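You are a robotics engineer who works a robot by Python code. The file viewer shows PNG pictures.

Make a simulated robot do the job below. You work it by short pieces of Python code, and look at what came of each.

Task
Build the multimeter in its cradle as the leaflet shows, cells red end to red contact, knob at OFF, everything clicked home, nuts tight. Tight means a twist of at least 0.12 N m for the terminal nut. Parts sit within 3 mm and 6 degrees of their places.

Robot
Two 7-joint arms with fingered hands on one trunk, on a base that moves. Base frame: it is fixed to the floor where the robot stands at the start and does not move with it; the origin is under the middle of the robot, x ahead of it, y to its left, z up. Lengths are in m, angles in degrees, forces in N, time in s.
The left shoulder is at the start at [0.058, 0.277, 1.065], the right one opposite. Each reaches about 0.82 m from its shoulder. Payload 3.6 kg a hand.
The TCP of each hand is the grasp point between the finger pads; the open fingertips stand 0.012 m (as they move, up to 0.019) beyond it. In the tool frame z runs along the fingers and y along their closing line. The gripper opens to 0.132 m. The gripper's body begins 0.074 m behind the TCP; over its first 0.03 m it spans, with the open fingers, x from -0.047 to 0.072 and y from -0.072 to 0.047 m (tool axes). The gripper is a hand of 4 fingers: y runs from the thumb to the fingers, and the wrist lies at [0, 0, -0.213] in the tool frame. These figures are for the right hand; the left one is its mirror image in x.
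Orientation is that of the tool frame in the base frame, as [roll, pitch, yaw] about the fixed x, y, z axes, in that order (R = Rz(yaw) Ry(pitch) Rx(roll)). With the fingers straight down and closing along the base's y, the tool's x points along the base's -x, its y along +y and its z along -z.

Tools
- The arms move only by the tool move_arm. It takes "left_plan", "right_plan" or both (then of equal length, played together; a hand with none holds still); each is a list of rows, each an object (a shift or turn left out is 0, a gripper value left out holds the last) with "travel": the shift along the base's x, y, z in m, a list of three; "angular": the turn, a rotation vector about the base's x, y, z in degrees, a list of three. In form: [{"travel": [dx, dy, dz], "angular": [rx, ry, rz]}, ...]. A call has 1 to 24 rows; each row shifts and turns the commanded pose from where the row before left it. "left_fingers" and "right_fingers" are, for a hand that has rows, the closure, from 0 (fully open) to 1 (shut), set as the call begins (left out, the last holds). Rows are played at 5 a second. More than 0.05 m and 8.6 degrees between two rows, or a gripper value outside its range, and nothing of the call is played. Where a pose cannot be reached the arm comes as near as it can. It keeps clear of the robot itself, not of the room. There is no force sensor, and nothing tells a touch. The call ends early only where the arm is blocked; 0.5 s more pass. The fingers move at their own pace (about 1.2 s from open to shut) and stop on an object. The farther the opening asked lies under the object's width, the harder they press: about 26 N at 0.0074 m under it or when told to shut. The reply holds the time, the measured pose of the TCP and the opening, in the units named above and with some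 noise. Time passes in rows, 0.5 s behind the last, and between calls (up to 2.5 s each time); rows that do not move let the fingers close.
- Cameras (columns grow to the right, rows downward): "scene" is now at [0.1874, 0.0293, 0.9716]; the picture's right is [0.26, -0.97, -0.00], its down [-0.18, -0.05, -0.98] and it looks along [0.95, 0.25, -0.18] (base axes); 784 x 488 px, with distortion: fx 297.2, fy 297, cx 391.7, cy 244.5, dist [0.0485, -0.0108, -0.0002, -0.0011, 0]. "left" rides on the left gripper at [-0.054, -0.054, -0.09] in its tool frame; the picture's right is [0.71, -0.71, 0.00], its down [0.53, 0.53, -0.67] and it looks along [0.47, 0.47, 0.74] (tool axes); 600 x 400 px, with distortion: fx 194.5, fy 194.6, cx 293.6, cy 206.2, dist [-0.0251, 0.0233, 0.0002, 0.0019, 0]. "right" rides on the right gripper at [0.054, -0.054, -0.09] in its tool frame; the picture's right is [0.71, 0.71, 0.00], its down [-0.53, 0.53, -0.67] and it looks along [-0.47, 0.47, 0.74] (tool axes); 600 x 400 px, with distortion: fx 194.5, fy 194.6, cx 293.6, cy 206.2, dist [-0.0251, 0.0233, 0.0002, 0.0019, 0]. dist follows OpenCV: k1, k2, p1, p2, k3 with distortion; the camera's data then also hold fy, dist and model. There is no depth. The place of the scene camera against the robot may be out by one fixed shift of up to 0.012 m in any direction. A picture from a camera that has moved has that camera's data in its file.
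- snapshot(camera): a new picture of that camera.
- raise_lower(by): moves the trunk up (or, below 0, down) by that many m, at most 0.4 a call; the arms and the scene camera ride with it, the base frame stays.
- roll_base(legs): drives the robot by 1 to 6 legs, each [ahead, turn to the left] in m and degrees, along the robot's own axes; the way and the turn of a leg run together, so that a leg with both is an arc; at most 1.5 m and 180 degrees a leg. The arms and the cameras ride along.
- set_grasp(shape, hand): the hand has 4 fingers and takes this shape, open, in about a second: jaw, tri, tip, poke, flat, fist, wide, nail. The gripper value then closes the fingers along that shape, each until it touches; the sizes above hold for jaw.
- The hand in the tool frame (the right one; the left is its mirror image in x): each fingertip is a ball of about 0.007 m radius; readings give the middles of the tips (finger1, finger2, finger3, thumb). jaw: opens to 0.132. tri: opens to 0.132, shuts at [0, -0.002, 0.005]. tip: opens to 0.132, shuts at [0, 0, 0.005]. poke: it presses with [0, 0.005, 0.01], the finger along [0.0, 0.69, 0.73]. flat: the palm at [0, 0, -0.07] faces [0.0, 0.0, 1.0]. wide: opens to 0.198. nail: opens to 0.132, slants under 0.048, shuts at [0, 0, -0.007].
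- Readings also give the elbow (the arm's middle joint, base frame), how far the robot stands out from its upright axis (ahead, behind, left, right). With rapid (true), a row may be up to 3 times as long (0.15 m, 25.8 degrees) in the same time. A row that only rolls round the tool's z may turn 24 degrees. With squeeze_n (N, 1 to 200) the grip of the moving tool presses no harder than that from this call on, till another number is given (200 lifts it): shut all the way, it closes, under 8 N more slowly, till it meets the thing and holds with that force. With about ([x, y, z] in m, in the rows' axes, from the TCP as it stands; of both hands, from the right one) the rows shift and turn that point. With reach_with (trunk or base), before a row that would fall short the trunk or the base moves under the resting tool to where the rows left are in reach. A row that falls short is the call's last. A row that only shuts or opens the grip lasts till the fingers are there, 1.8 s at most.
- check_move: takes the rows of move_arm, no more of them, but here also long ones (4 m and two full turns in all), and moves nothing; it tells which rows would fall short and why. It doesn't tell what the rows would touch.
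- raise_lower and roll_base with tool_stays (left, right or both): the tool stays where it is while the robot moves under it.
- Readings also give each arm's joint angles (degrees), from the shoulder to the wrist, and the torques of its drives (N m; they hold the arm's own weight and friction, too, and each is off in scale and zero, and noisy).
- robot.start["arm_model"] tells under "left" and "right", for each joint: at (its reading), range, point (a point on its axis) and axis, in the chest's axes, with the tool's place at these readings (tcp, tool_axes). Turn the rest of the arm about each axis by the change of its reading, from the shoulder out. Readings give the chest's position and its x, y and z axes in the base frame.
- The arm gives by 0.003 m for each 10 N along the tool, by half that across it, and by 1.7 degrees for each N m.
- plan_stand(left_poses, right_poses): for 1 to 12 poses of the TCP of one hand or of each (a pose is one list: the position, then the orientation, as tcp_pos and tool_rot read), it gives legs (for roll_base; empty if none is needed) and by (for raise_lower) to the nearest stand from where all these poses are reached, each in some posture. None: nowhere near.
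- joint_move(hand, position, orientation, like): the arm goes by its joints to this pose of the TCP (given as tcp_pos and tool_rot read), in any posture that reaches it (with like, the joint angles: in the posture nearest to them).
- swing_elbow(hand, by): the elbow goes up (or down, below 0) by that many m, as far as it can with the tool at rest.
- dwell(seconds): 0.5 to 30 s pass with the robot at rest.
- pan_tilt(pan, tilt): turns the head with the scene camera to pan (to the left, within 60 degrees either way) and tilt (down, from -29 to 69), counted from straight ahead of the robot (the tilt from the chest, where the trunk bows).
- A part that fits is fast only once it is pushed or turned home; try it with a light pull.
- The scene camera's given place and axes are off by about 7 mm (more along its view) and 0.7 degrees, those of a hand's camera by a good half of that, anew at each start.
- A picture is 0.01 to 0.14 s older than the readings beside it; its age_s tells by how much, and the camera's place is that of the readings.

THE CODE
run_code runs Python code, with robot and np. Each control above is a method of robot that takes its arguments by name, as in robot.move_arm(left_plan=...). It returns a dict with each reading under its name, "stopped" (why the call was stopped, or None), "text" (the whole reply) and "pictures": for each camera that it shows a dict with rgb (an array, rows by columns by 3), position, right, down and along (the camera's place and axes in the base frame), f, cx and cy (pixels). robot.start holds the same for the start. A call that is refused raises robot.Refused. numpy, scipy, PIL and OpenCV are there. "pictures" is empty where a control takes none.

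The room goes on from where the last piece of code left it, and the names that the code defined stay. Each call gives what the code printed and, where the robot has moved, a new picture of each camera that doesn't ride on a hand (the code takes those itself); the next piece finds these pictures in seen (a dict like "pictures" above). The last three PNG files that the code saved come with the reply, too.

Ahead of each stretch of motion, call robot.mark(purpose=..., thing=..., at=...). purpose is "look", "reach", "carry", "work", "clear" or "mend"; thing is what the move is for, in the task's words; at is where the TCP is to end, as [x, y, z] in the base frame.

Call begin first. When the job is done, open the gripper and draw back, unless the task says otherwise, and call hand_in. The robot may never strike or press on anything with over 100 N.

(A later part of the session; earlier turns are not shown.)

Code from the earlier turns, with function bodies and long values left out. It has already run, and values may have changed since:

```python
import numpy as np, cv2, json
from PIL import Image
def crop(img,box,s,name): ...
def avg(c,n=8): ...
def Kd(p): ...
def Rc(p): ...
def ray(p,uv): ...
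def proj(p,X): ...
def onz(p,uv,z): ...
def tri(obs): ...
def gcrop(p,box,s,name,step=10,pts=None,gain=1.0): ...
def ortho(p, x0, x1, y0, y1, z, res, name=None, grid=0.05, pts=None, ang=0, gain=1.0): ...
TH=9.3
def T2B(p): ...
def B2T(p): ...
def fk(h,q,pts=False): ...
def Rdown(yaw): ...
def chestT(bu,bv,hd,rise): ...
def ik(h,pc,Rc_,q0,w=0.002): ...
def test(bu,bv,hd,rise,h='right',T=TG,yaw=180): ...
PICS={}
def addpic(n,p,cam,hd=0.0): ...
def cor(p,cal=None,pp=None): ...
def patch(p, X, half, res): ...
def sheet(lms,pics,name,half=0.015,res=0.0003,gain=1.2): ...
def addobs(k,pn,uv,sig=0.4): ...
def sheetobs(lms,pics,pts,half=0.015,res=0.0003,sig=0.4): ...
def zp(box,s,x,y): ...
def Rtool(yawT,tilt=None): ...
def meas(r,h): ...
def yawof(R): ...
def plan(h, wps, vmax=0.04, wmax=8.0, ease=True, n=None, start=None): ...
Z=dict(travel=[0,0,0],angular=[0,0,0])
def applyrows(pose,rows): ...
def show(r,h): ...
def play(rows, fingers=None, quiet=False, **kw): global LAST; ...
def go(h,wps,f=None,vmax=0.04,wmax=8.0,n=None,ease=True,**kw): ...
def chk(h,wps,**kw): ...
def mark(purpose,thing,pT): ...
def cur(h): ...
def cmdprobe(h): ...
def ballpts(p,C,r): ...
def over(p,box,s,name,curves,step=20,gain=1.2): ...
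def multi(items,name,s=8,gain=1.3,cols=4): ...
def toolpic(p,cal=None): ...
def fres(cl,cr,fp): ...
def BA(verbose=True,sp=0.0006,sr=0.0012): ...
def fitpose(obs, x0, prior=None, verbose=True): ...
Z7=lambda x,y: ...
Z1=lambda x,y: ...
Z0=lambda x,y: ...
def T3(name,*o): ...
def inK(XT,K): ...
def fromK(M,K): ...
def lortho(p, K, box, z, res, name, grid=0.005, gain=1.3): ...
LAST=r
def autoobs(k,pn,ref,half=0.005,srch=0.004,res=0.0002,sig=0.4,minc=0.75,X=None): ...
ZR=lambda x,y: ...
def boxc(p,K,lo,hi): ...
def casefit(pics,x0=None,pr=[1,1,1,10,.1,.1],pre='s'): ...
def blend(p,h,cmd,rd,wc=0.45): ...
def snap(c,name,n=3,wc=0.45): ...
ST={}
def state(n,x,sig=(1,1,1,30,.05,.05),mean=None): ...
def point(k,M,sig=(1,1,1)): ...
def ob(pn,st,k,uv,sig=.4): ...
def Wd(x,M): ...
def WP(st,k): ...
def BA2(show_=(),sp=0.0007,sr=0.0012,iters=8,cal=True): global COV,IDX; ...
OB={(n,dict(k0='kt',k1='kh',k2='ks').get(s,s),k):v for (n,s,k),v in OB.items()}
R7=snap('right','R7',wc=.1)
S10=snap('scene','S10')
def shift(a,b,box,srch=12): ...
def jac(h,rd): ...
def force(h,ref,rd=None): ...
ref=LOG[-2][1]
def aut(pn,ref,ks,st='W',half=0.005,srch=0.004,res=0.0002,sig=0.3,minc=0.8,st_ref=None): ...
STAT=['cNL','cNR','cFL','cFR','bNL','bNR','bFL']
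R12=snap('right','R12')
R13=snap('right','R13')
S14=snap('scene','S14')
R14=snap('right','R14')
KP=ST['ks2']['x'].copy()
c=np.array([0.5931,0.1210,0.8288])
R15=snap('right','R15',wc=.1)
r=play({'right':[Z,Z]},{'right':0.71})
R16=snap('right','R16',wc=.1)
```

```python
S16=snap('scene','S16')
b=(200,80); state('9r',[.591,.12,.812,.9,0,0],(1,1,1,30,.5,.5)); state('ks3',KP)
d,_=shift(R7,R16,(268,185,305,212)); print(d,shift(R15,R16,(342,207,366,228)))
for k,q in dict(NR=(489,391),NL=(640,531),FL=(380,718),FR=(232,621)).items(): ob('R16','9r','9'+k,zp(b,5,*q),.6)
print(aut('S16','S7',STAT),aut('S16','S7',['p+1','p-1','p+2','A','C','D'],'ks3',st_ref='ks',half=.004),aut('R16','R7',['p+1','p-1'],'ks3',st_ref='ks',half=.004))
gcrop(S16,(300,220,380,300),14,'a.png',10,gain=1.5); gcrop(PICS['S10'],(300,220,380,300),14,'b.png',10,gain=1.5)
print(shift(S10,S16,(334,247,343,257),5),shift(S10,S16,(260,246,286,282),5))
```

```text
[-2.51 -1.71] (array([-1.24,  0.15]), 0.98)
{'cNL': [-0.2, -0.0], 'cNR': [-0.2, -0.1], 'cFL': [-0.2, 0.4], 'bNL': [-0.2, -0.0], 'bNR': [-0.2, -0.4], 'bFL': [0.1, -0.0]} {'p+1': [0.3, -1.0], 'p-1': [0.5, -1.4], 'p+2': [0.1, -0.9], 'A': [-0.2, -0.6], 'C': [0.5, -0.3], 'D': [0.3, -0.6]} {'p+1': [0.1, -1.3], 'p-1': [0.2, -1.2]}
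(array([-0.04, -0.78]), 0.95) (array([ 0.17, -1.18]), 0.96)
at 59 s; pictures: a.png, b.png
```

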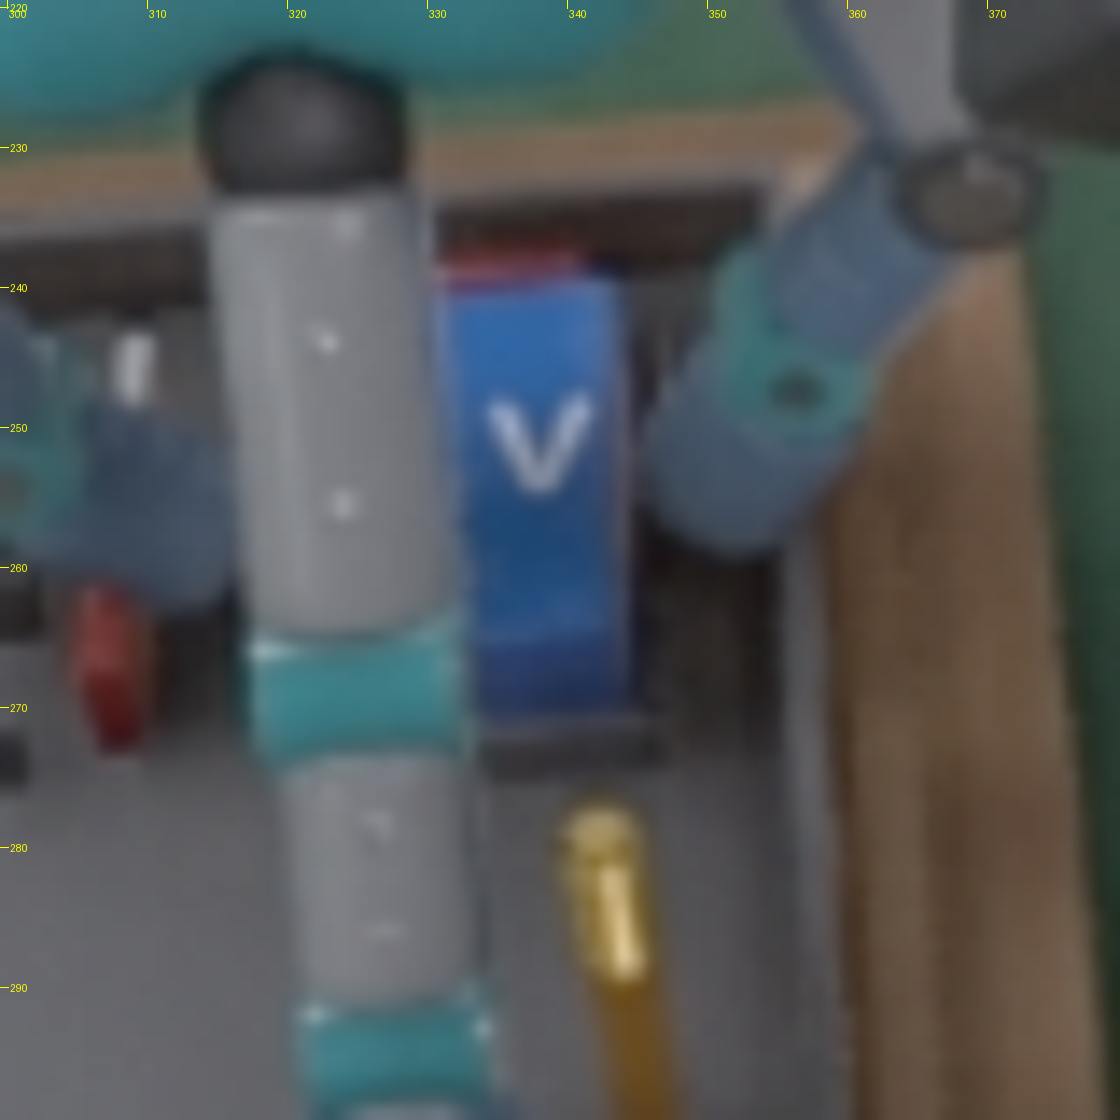

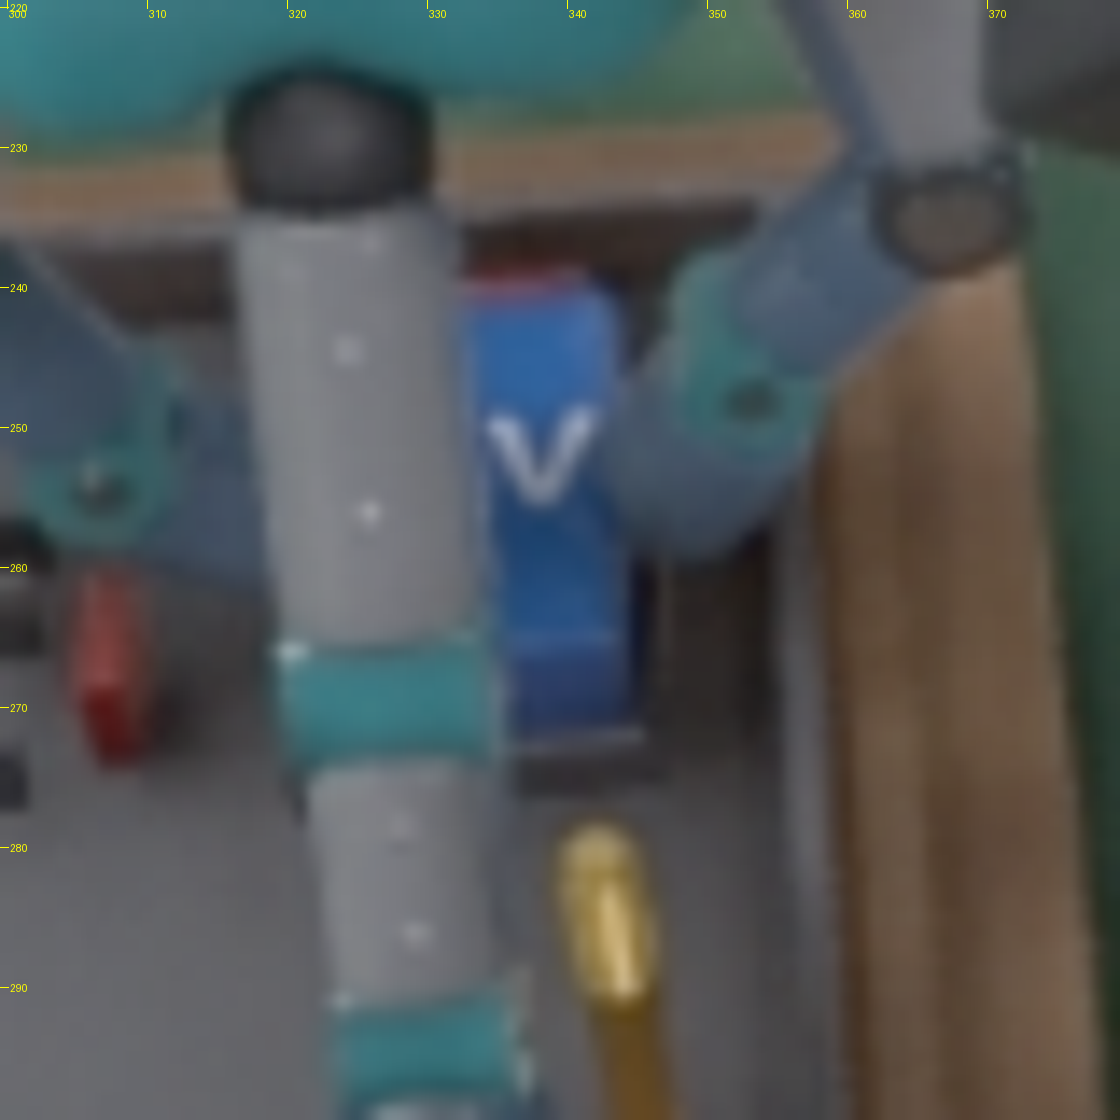

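```python
c=cur('right')
go('right',[(c+[0,0.0005,0.021],None)],n=2,quiet=True)
mark('work','9 V block',[0.5925,0.1185,0.834])
r=play({'right':[Z]},{'right':1.0}); print(r['right_fingertips']); ref=r
R17=snap('right','R17')
go('right',[([0.5925,0.1185,0.8425],None),([0.5925,0.1175,0.8325],None)],vmax=0.004,ease=False); force('right',ref); print(LAST['right_fingertips'])
R18=snap('right','R18',wc=0); S17=snap('scene','S17')
print(shift(S16,S17,(334,258,346,275),5),shift(S16,S17,(260,246,286,282),5))
gcrop(R18,(200,80,420,280),5,'a.png',20,gain=1.6); gcrop(S17,(300,220,380,300),14,'b.png',10,gain=1.5)
```

```text
t62.4 right T[0.5927 0.121  0.8524] yaw -178.8 err mm [-0.4 -0.5  2.6] deg [ 0.1 -0.1  0.2] open 0.0001 stop None
   q [57.3, 31.0, -72.4, 92.8, 63.2, -82.5, 6.1] tq [11.77, 4.06, 6.12, 2.89, -0.05, 0.19, 0.25]
[[0.0913, 0.001, -0.0068], [0.0004, 0.005, 0.0053], [-0.091, 0.0, -0.0051], [0.0003, -0.0034, 0.0052]]
t63.9 right T[0.5911 0.1195 0.8407] yaw -178.9 err mm [-1.4  2.   8.2] deg [ 0.41 -0.39  0.1 ] open 0.0001 stop None
   q [56.3, 30.9, -72.9, 92.2, 62.1, -81.2, 5.6] tq [6.0, 4.3, 1.94, 1.18, 0.05, 0.02, 0.26]
   force by hand N [ -0.4  -0.8 -14.1] Nm [ 0.02 -0.01 -0.01]
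[[0.0761, 0.0006, 0.0039], [0.0002, 0.0047, 0.0051], [-0.0772, 0.0003, 0.0029], [0.0005, -0.0012, 0.0045]]
(array([ 0.71, -0.09]), 0.87) (array([ 0.31, -0.06]), 0.97)
at 64 s; pictures: scene, a.png, b.png
```

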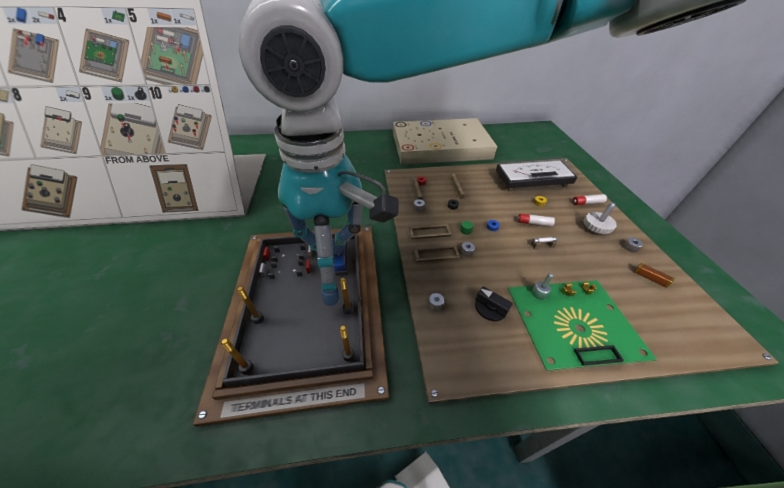

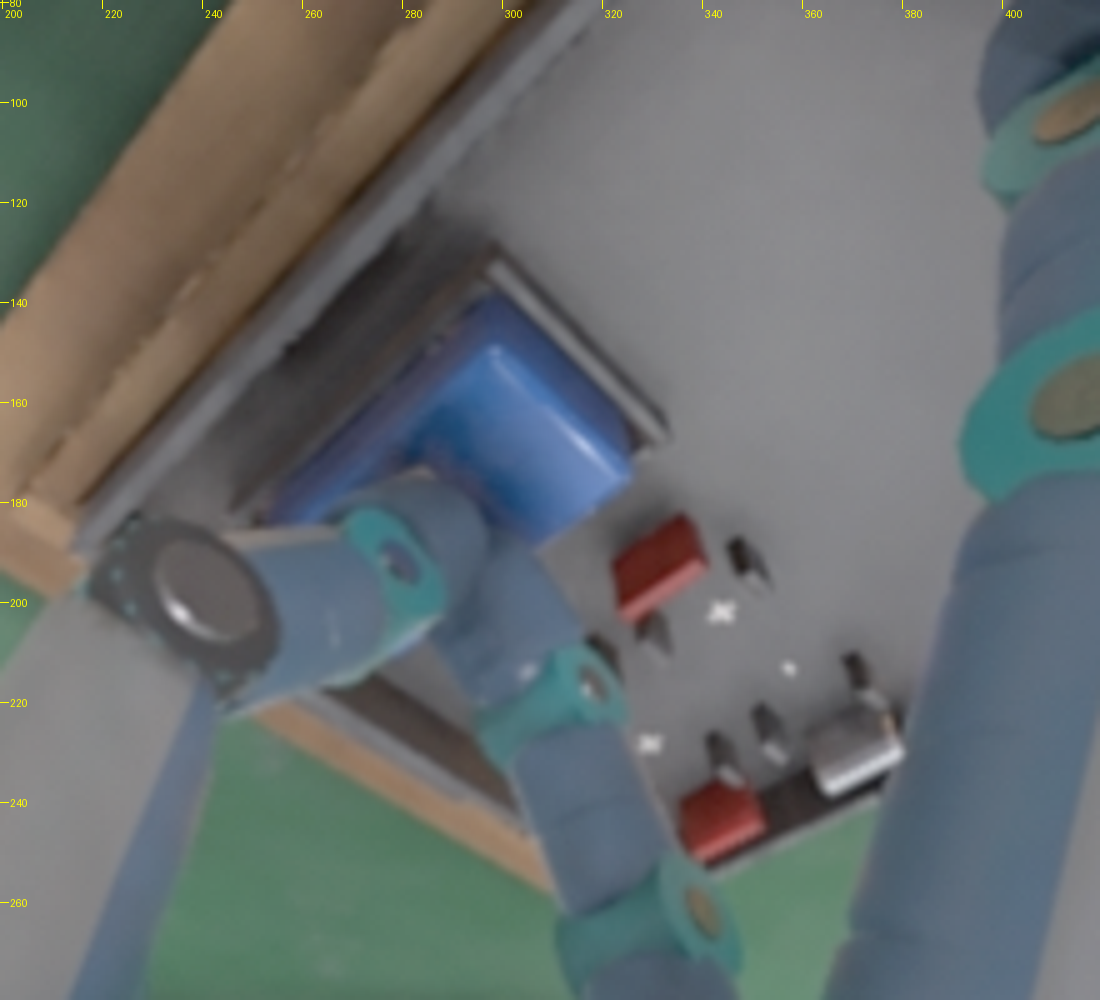

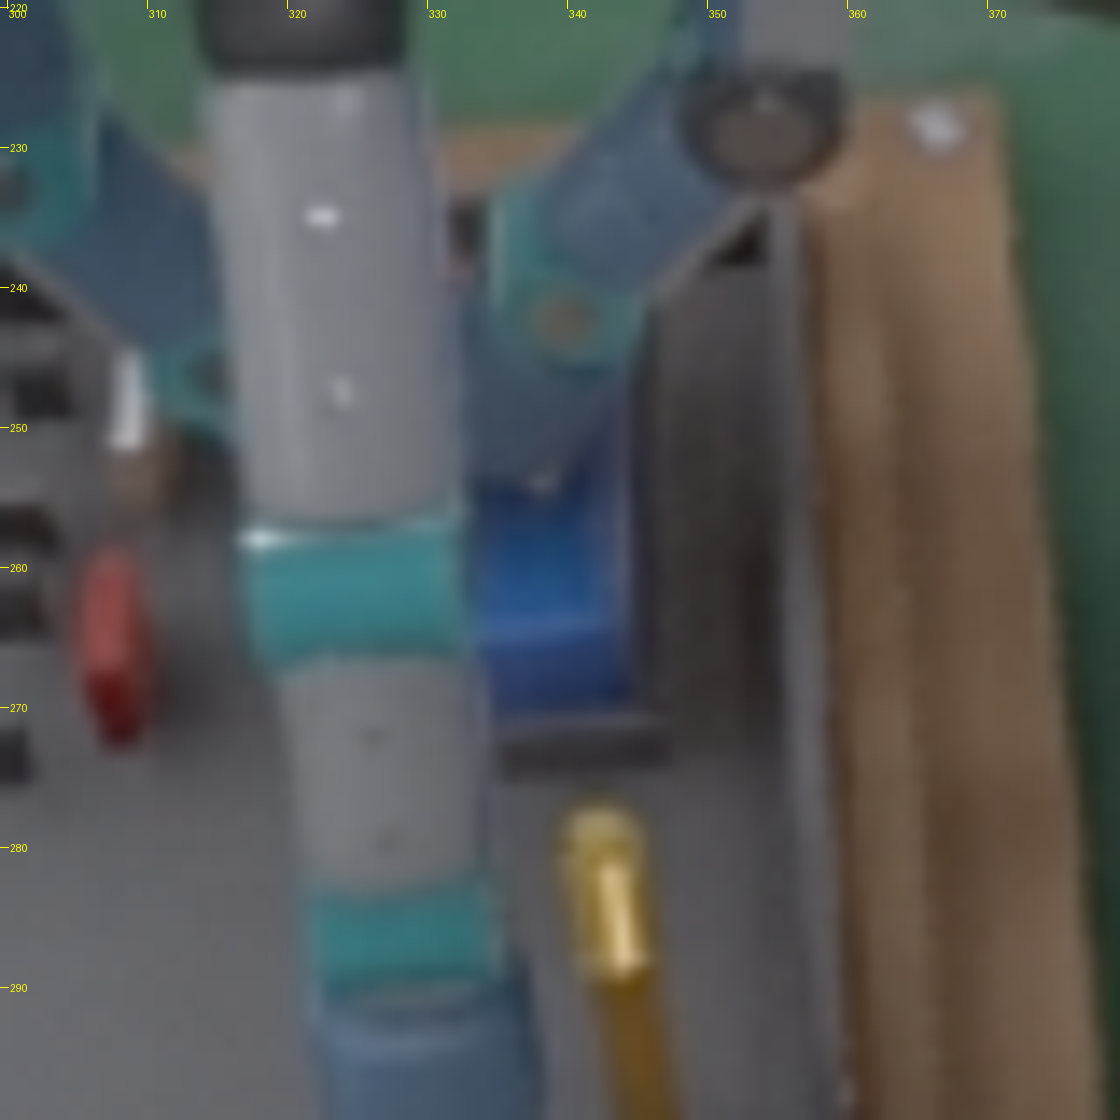

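```python
mark('clear','9 V block',[0.5925,0.1185,0.89])
go('right',[([0.5925,0.1185,0.89],None)],vmax=0.03,quiet=True)
R19=snap('right','R19')
mark('reach','cell',[0.68,-0.291,0.819])
go('right',[([0.62,0.0,0.915],25),([0.675,-0.25,0.90],55),([0.681,-0.2905,0.872],Rtool(270.5))],f=0.77)
R20=snap('right','R20'); S18=snap('scene','S18'); print(LAST['right_fingertips'])
gcrop(R19,(150,20,450,260),4,'a.png',20,gain=1.5);gcrop(R20,(0,0,600,400),2.5,'b.png',50,gain=1.1)
gcrop(S18,(230,215,400,330),8,'c.png',10,gain=1.5)
```

```text
t68.1 right T[ 0.6807 -0.2892  0.8708] yaw -89.5 err mm [-0.3  1.3 -1.2] deg [0.1 0.1 0. ] open 0.0297 stop None
   q [37.9, 93.3, -73.6, 105.9, 85.4, -52.1, -131.1] tq [5.64, 10.59, 5.56, 0.89, -0.16, 0.17, 0.28]
[[0.0954, 0.0001, -0.0094], [0.0001, 0.0222, 0.0064], [-0.0935, -0.0006, -0.0069], [-0.0004, -0.0224, 0.0053]]
at 68 s; pictures: scene, a.png, b.png, c.png
```

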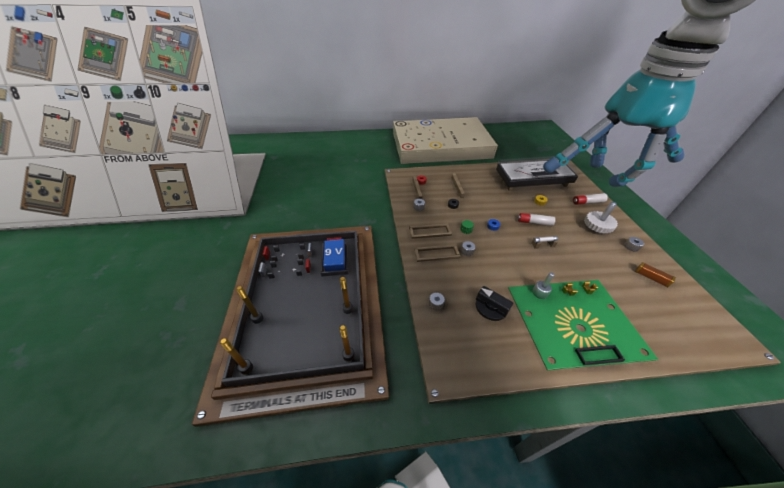

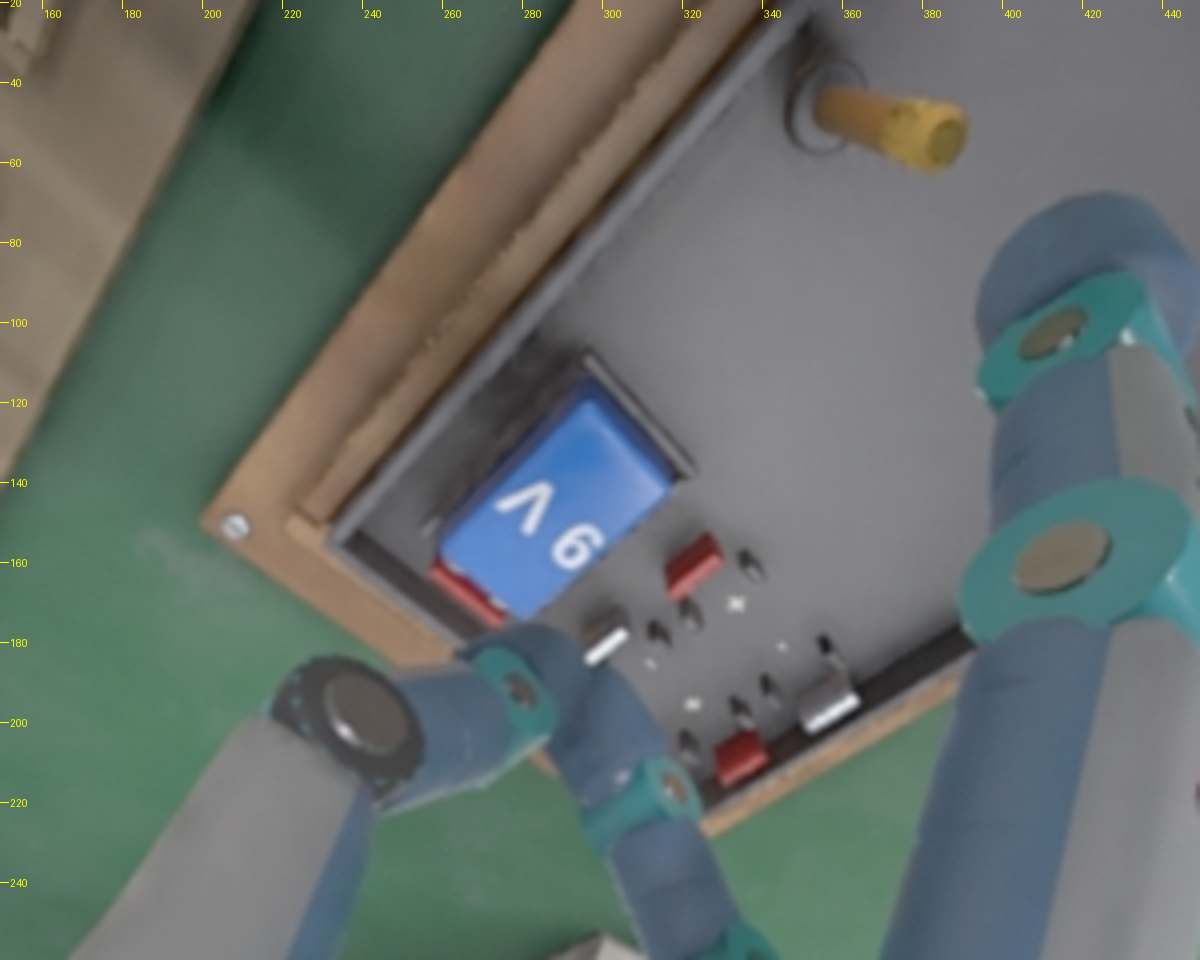

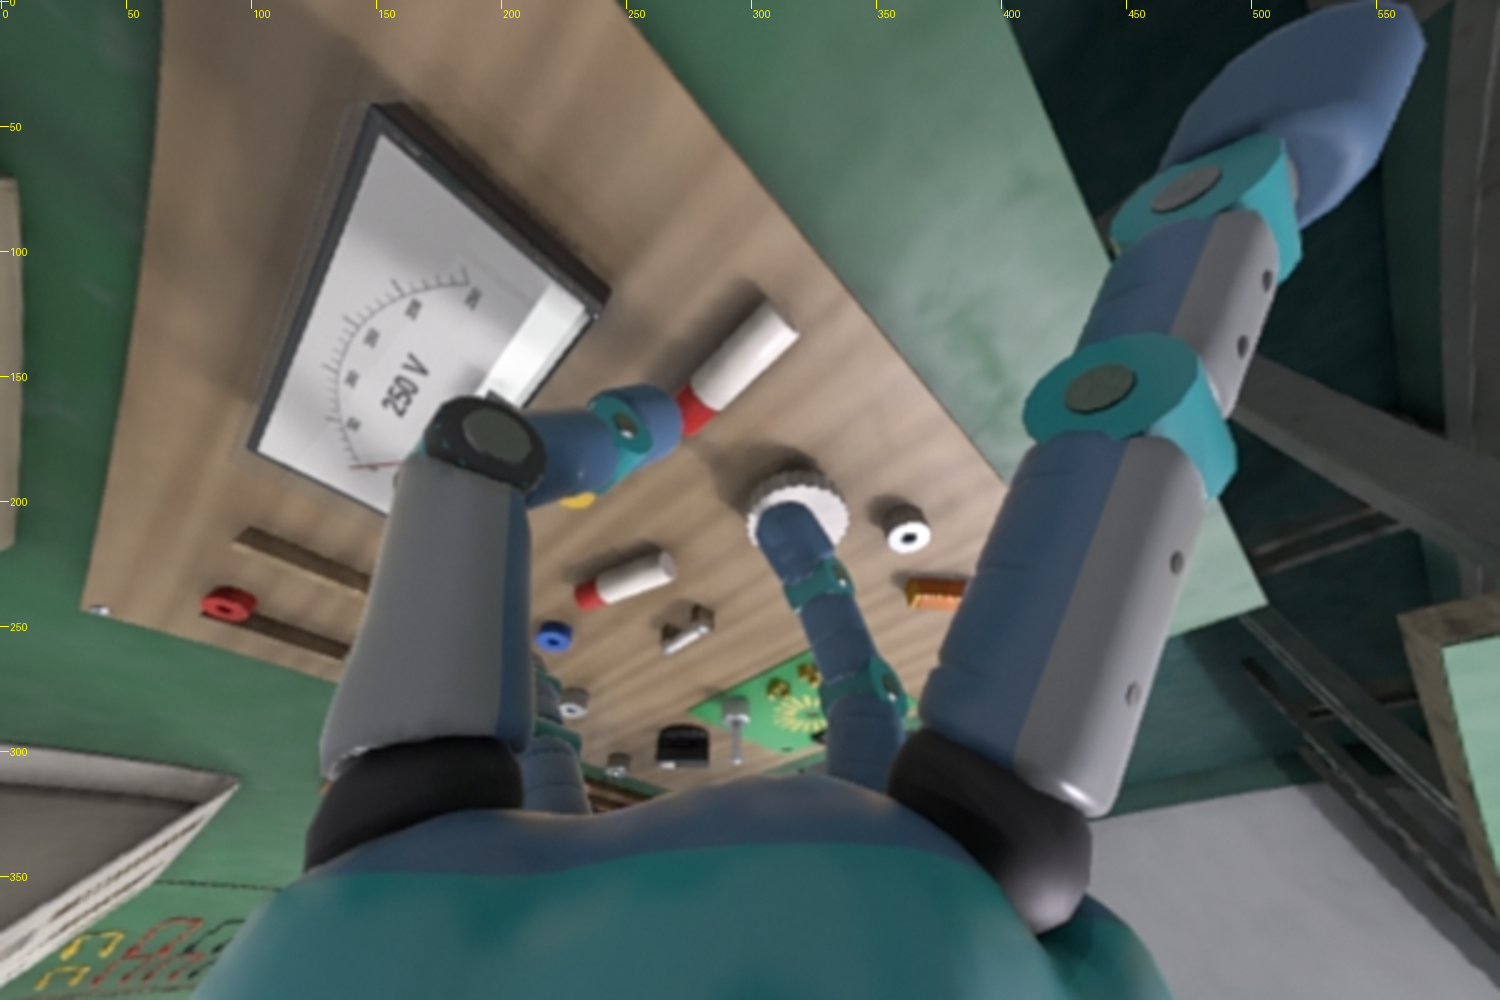

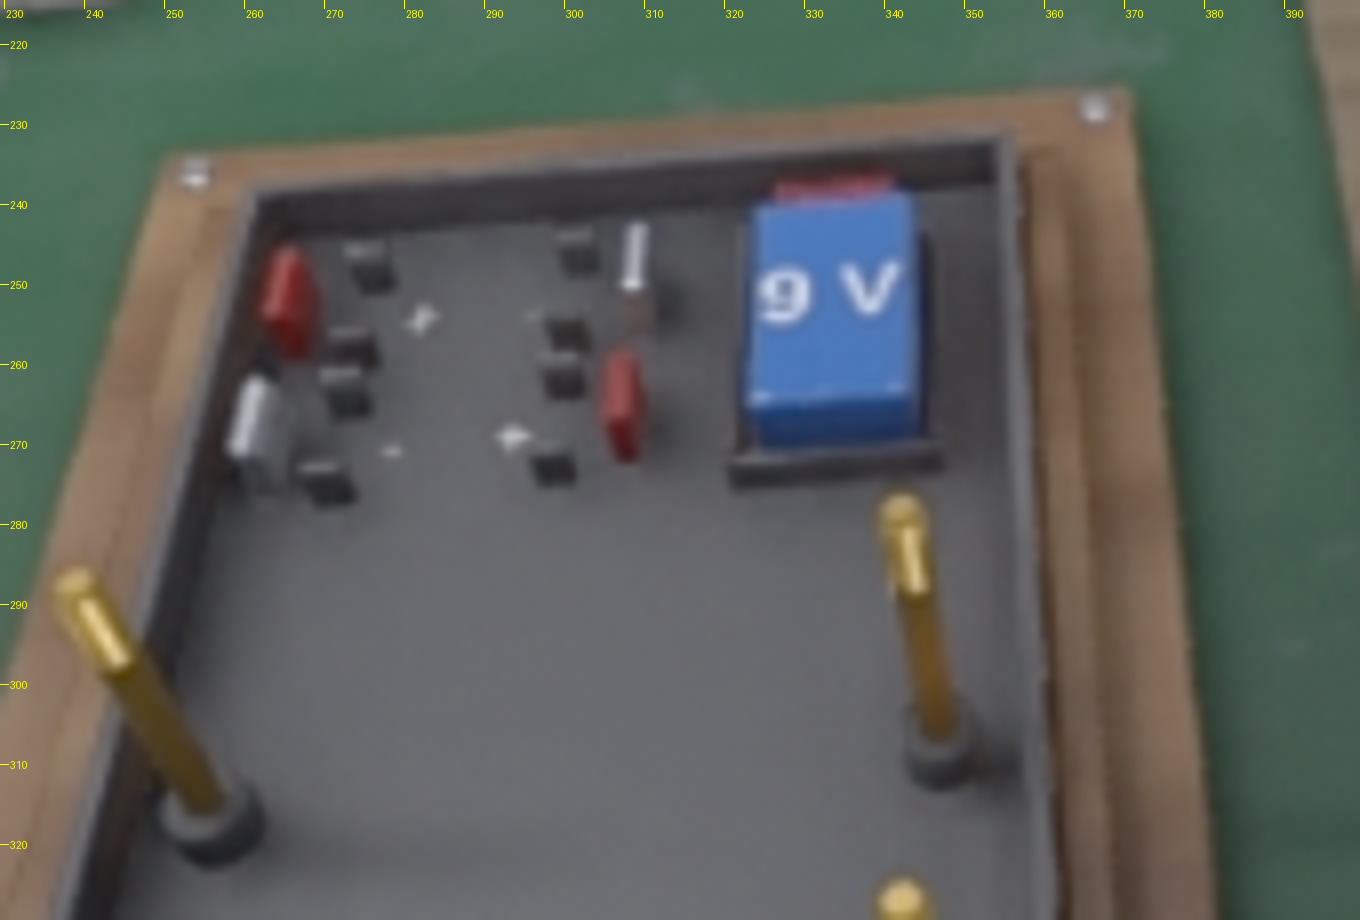

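```python
print(aut('S18','S7',STAT+['qC','qNL','qNR']),aut('S18','S8',['qC','qNL','qNR']))
ob('R20','W','nutR',zp((0,0),2.5,908,537),.4); ob('R20','W','bFL',zp((0,0),2.5,97,610),.6); ob('R13','W','nutR',zp((0,0),2.5,900,537),.4); ob('R13','W','bFL',zp((0,0),2.5,88,610),.6)
print(aut('S18','S7',['p+1','p-1','p+2','A','B','C','D'],'ks3',st_ref='ks',half=.004))
b=(150,20); ob('R19','W','cFR',zp(b,4,235,526),.3); ob('R19','ks3','B',zp(b,4,944,141),.4); print(aut('R19','R7',['p+1','p-1'],'ks3',st_ref='ks',half=.004)); ob('R19','ks3','p+2',zp(b,4,693,704),.3); ob('R19','ks3','p-2',zp(b,4,650,664),.3)
OB={k:v for k,v in OB.items() if not(k[1]=='ks3' and k[0] in('S16','R16'))}
BA2(['right','R19','R20','S18','ks3']); KP=ST['ks3']['x'].copy()
def hcat(ims,name):
    W=sum(i.width for i in ims); im=Image.new('RGB',(W,max(i.height for i in ims))); x=0
    for i in ims: im.paste(i,(x,0)); x+=i.width
    im.save(name)
def O(pn,u,v,z,hu=0.03,hv=0.04,res=0.0001,gain=1.2,grid=0.005): return ortho(cor(pn),u-hu,u+hu,v-hv,v+hv,z,res,'tmp.jpg',grid,ang=TH,gain=gain)
hcat([O('R20',.68,-.29,.813),O('S18',.68,-.29,.813)],'a.png')
hcat([O('R20',.64,-.185,.813),O('S18',.64,-.185,.813)],'b.png')
```

```text
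{'cNL': [-0.1, 0.0], 'cNR': [-0.2, -0.0], 'cFL': [-0.2, -0.4], 'cFR': [-1.2, -0.1], 'bNL': [0.0, -0.1], 'bNR': [-0.1, -0.3], 'bFL': [-0.7, -0.0]} {'qC': [0.0, -0.2], 'qNL': [-0.1, 0.0], 'qNR': [0.0, -0.2]}
{'p+1': [0.6, -1.4], 'p-1': [0.5, -1.5], 'p+2': [0.4, -1.3], 'A': [-0.1, -0.6], 'B': [0.2, -1.1], 'C': [0.7, -0.3], 'D': [0.8, -0.8]}
{'p+1': [0.6, -2.1], 'p-1': [0.8, -2.0]}
right deg [-0.37  0.24  0.18] mm [3.1 0.4 1.9] +- [0.1 0.5 0.6]
R19 W {'cFR': [0.2, 0.1]}
R19 ks3 {'B': [-0.2, -0.3], 'p+1': [0.1, 0.2], 'p-1': [-0.0, 0.0], 'p+2': [0.0, 0.1], 'p-2': [0.0, 0.1]}
   pp [ 0.05 -0.    0.05] [-0.1  0.2  0.2]
R20 W {'nutR': [-0.1, 0.1], 'bFL': [0.1, -0.2]}
   pp [-0.01  0.01 -0.01] [-0.   0.1 -0. ]
S18 W rms 0.16
S18 ks3 {'p+1': [-0.0, 0.1], 'p-1': [-0.1, -0.0], 'p+2': [0.2, -0.1], 'A': [-0.1, -0.1], 'B': [-0.3, 0.1], 'C': [0.1, -0.0], 'D': [0.0, 0.0]}
   pp [ 0.01 -0.03 -0.  ] [-0.1  0.1 -0.1]
state ks3 [0.539  0.1519 0.8107] [ 0.68 -0.03  0.04] +- [0.4 0.3 0.9] [0.14 0.05 0.05]
at 68 s; pictures: a.png, b.png
```

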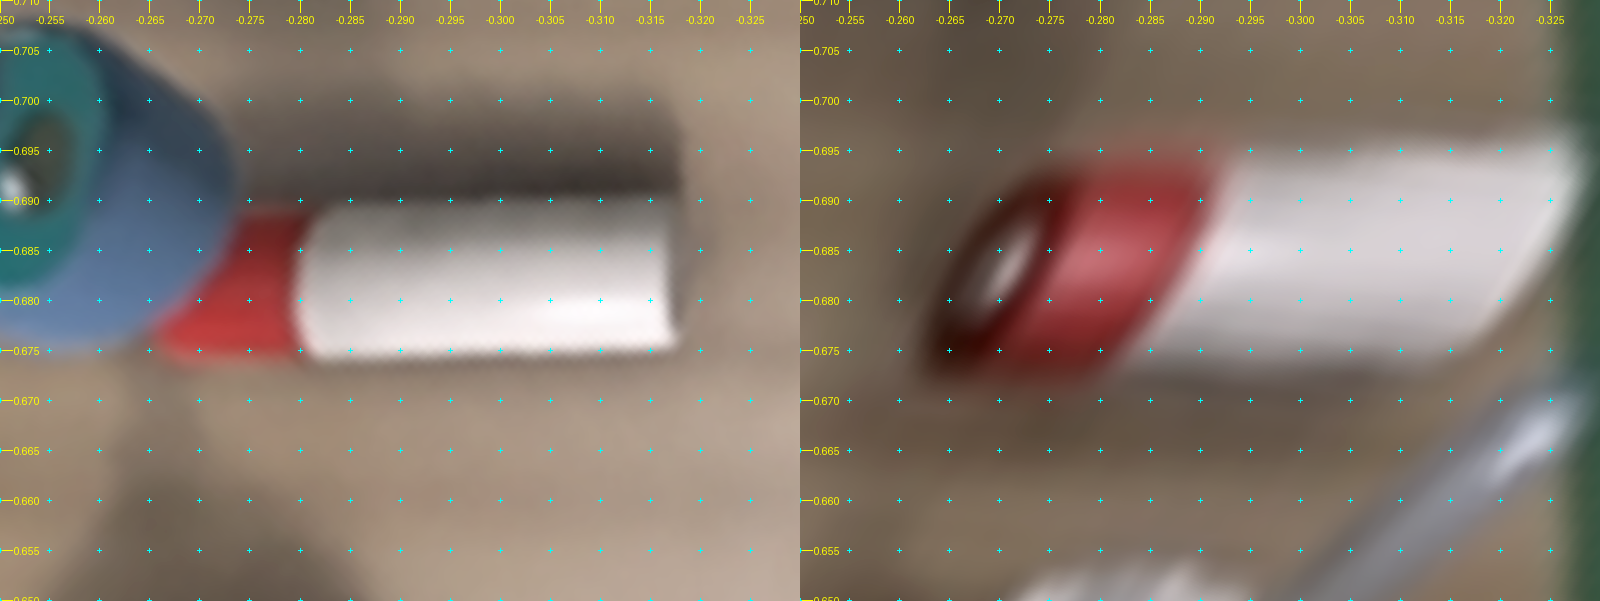

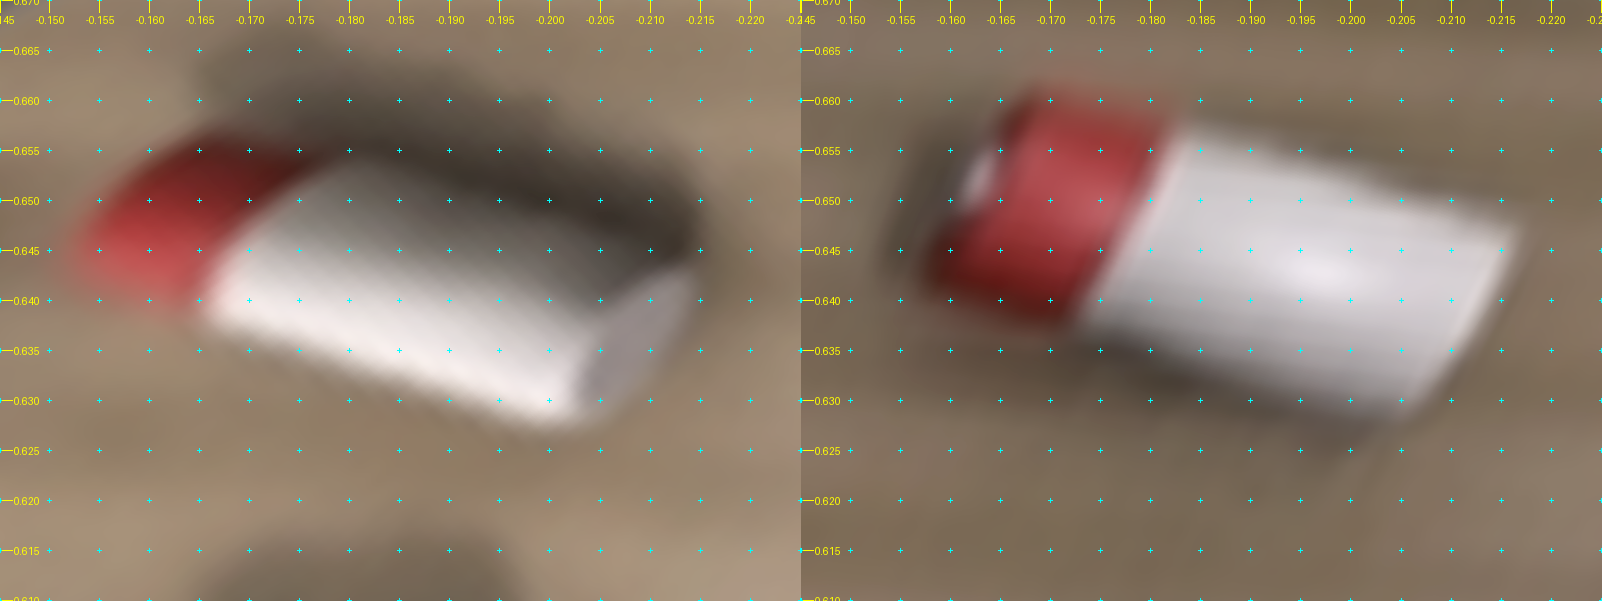

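```python
go('right',[([0.6828,-0.2925,0.8203],Rtool(271.4))],vmax=0.02)
R21=snap('right','R21')
r=play({'right':[Z]},{'right':1.0}); print(r['right_fingertips'])
slot=fromK([0.069,0.027,0.0093],KP); print(slot)
mark('carry','cell',[slot[0],slot[1],0.826])
go('right',[([0.6828,-0.2925,0.86],None)],vmax=0.02,ease=False)
R22=snap('right','R22'); print(LAST['right_fingertips'])
hcat([gcrop(p,(200,100,400,280),4,'tmp.jpg',20,gain=1.2) for p in(R21,R22)],'a.png')
```

```text
t69.4 right T[ 0.6817 -0.2926  0.8203] yaw -88.5 err mm [-1.1 -0.1  0. ] deg [-0.11  0.4   0.1 ] open 0.0298 stop None
   q [34.7, 86.8, -75.1, 99.2, 82.1, -48.2, -132.4] tq [5.63, 11.47, 5.38, 1.1, -0.19, 0.26, 0.35]
t70.7 right T[ 0.6814 -0.2923  0.8207] yaw -88.5 err mm [-1.4  0.2  0.4] deg [-0.11  0.3   0.1 ] open 0.0095 stop None
   q [34.7, 86.9, -75.1, 99.3, 82.0, -48.2, -132.2] tq [5.71, 10.87, 5.28, 1.53, -0.01, 0.13, 0.27]
[[0.094, 0.0002, -0.0075], [-0.0004, 0.0094, 0.0052], [-0.0899, -0.0003, -0.0045], [0.0, -0.0099, 0.0041]]
[0.6077 0.1797 0.82  ]
t71.6 right T[ 0.6811 -0.2916  0.8615] yaw -88.5 err mm [-1.7  0.9  1.5] deg [-0.11  0.3   0.1 ] open 0.0009 stop None
   q [36.6, 92.0, -73.1, 104.4, 84.6, -51.4, -132.3] tq [5.56, 10.88, 5.96, 0.52, -0.02, 0.17, 0.22]
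[[0.0908, -0.0005, -0.0055], [0.0002, 0.0061, 0.0047], [-0.0899, -0.0003, -0.0045], [0.0008, -0.0067, 0.0038]]
at 72 s; pictures: scene, a.png
```

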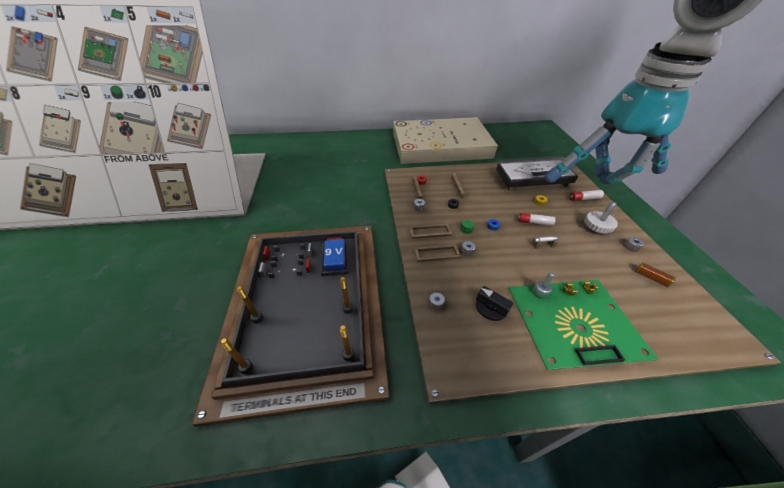

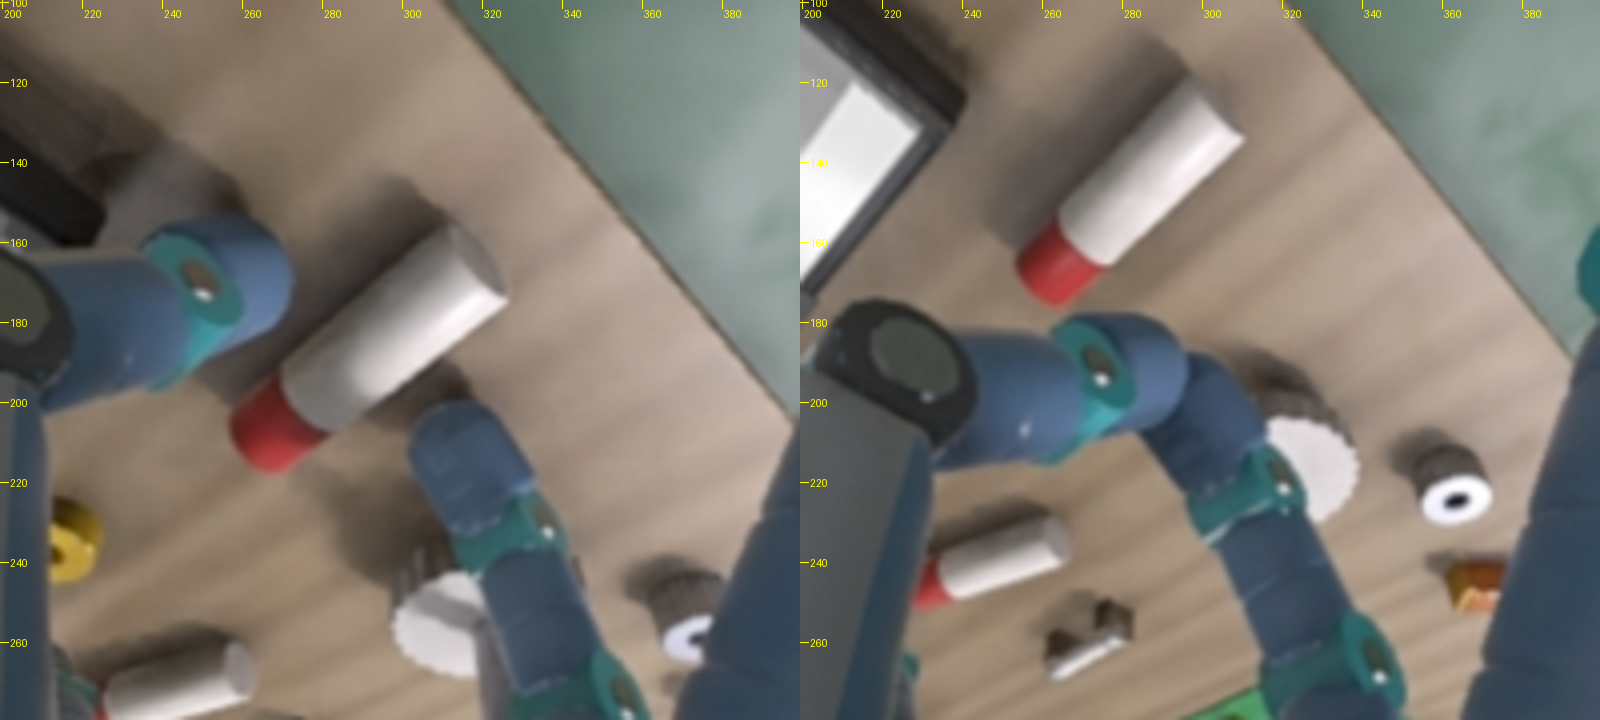

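```python
S19=snap('scene','S19'); print(aut('S19','S18',STAT))
ob('R22','W','nutR',zp((200,100),4,1456-800,501),.3); ob('R21','W','nutR',zp((200,100),4,703,639),.6)
BA2(['R22','R21'])
hcat([O('R22',.69,-.29,.814),O('S19',.69,-.29,.814)],'a.png')
hcat([O('R21',.68,-.29,.814),O('S18',.68,-.29,.814)],'b.png')
```

```text
{'cNL': [0.1, -0.0], 'cNR': [-0.0, -0.1], 'cFL': [0.0, -0.4], 'cFR': [-0.9, 0.1], 'bNL': [0.2, -0.0], 'bNR': [-0.0, -0.1], 'bFL': [0.1, -0.1]}
R22 W {'nutR': [-0.2, -0.1]}
   pp [ 0.01 -0.03 -0.02] [ 0.4  0.3 -0.4]
R21 W {'nutR': [-0.3, 0.1]}
   pp [ 0.01 -0.   -0.01] [0.1 0.2 0. ]
at 72 s; pictures: a.png, b.png
```

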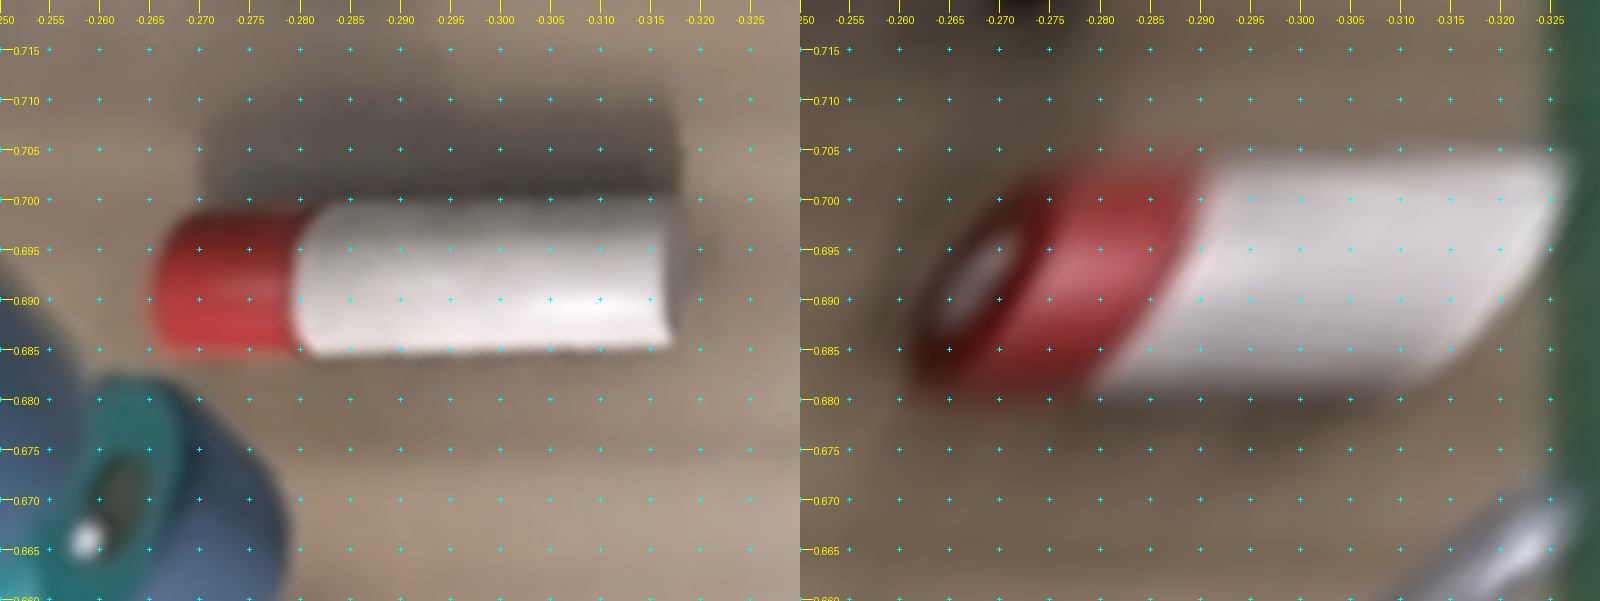

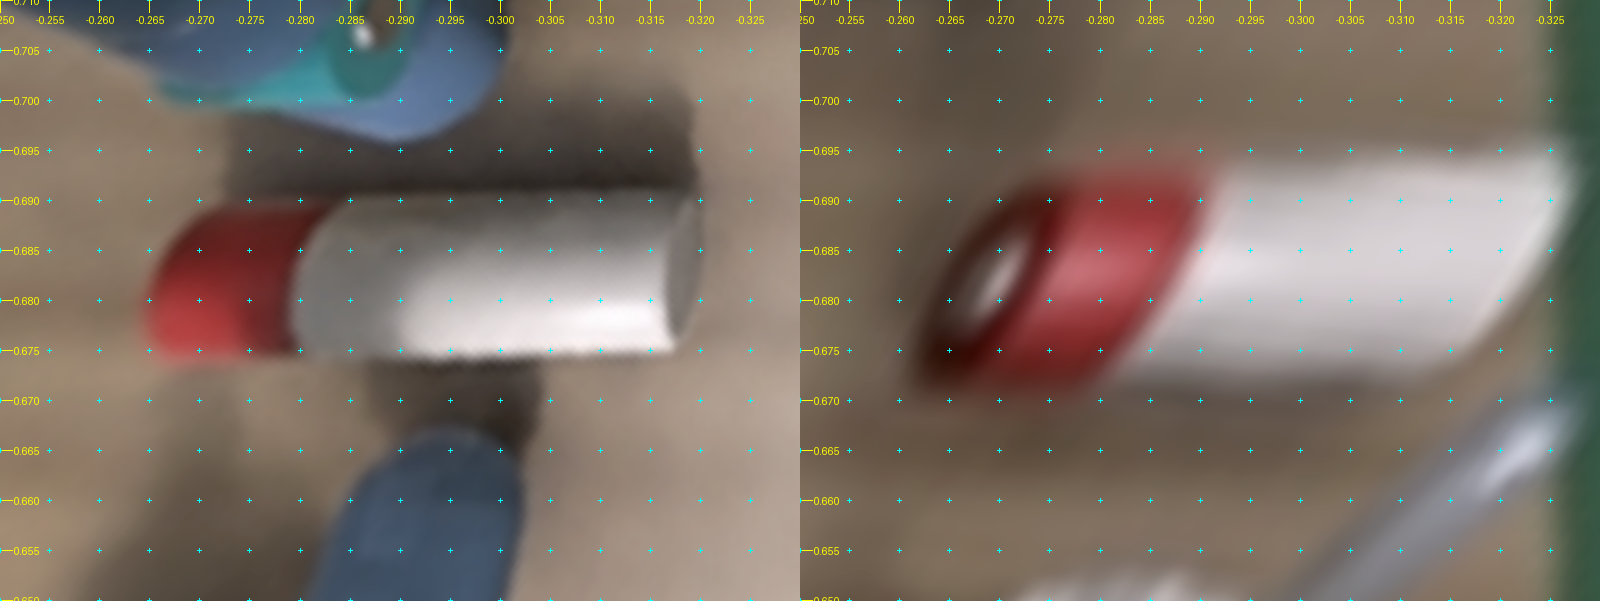

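```python
hcat([O('R20',.76,-.245,.828,.05,.08,.0002,grid=.01),O('S18',.76,-.245,.828,.05,.08,.0002,grid=.01)],'a.png')
gcrop(R20,(80,30,260,220),6,'b.png',10,gain=1.4); gcrop(PICS['S7'],(490,150,590,200),14,'c.png',10,gain=1.4)
```

```text
at 72 s; pictures: a.png, b.png, c.png
```

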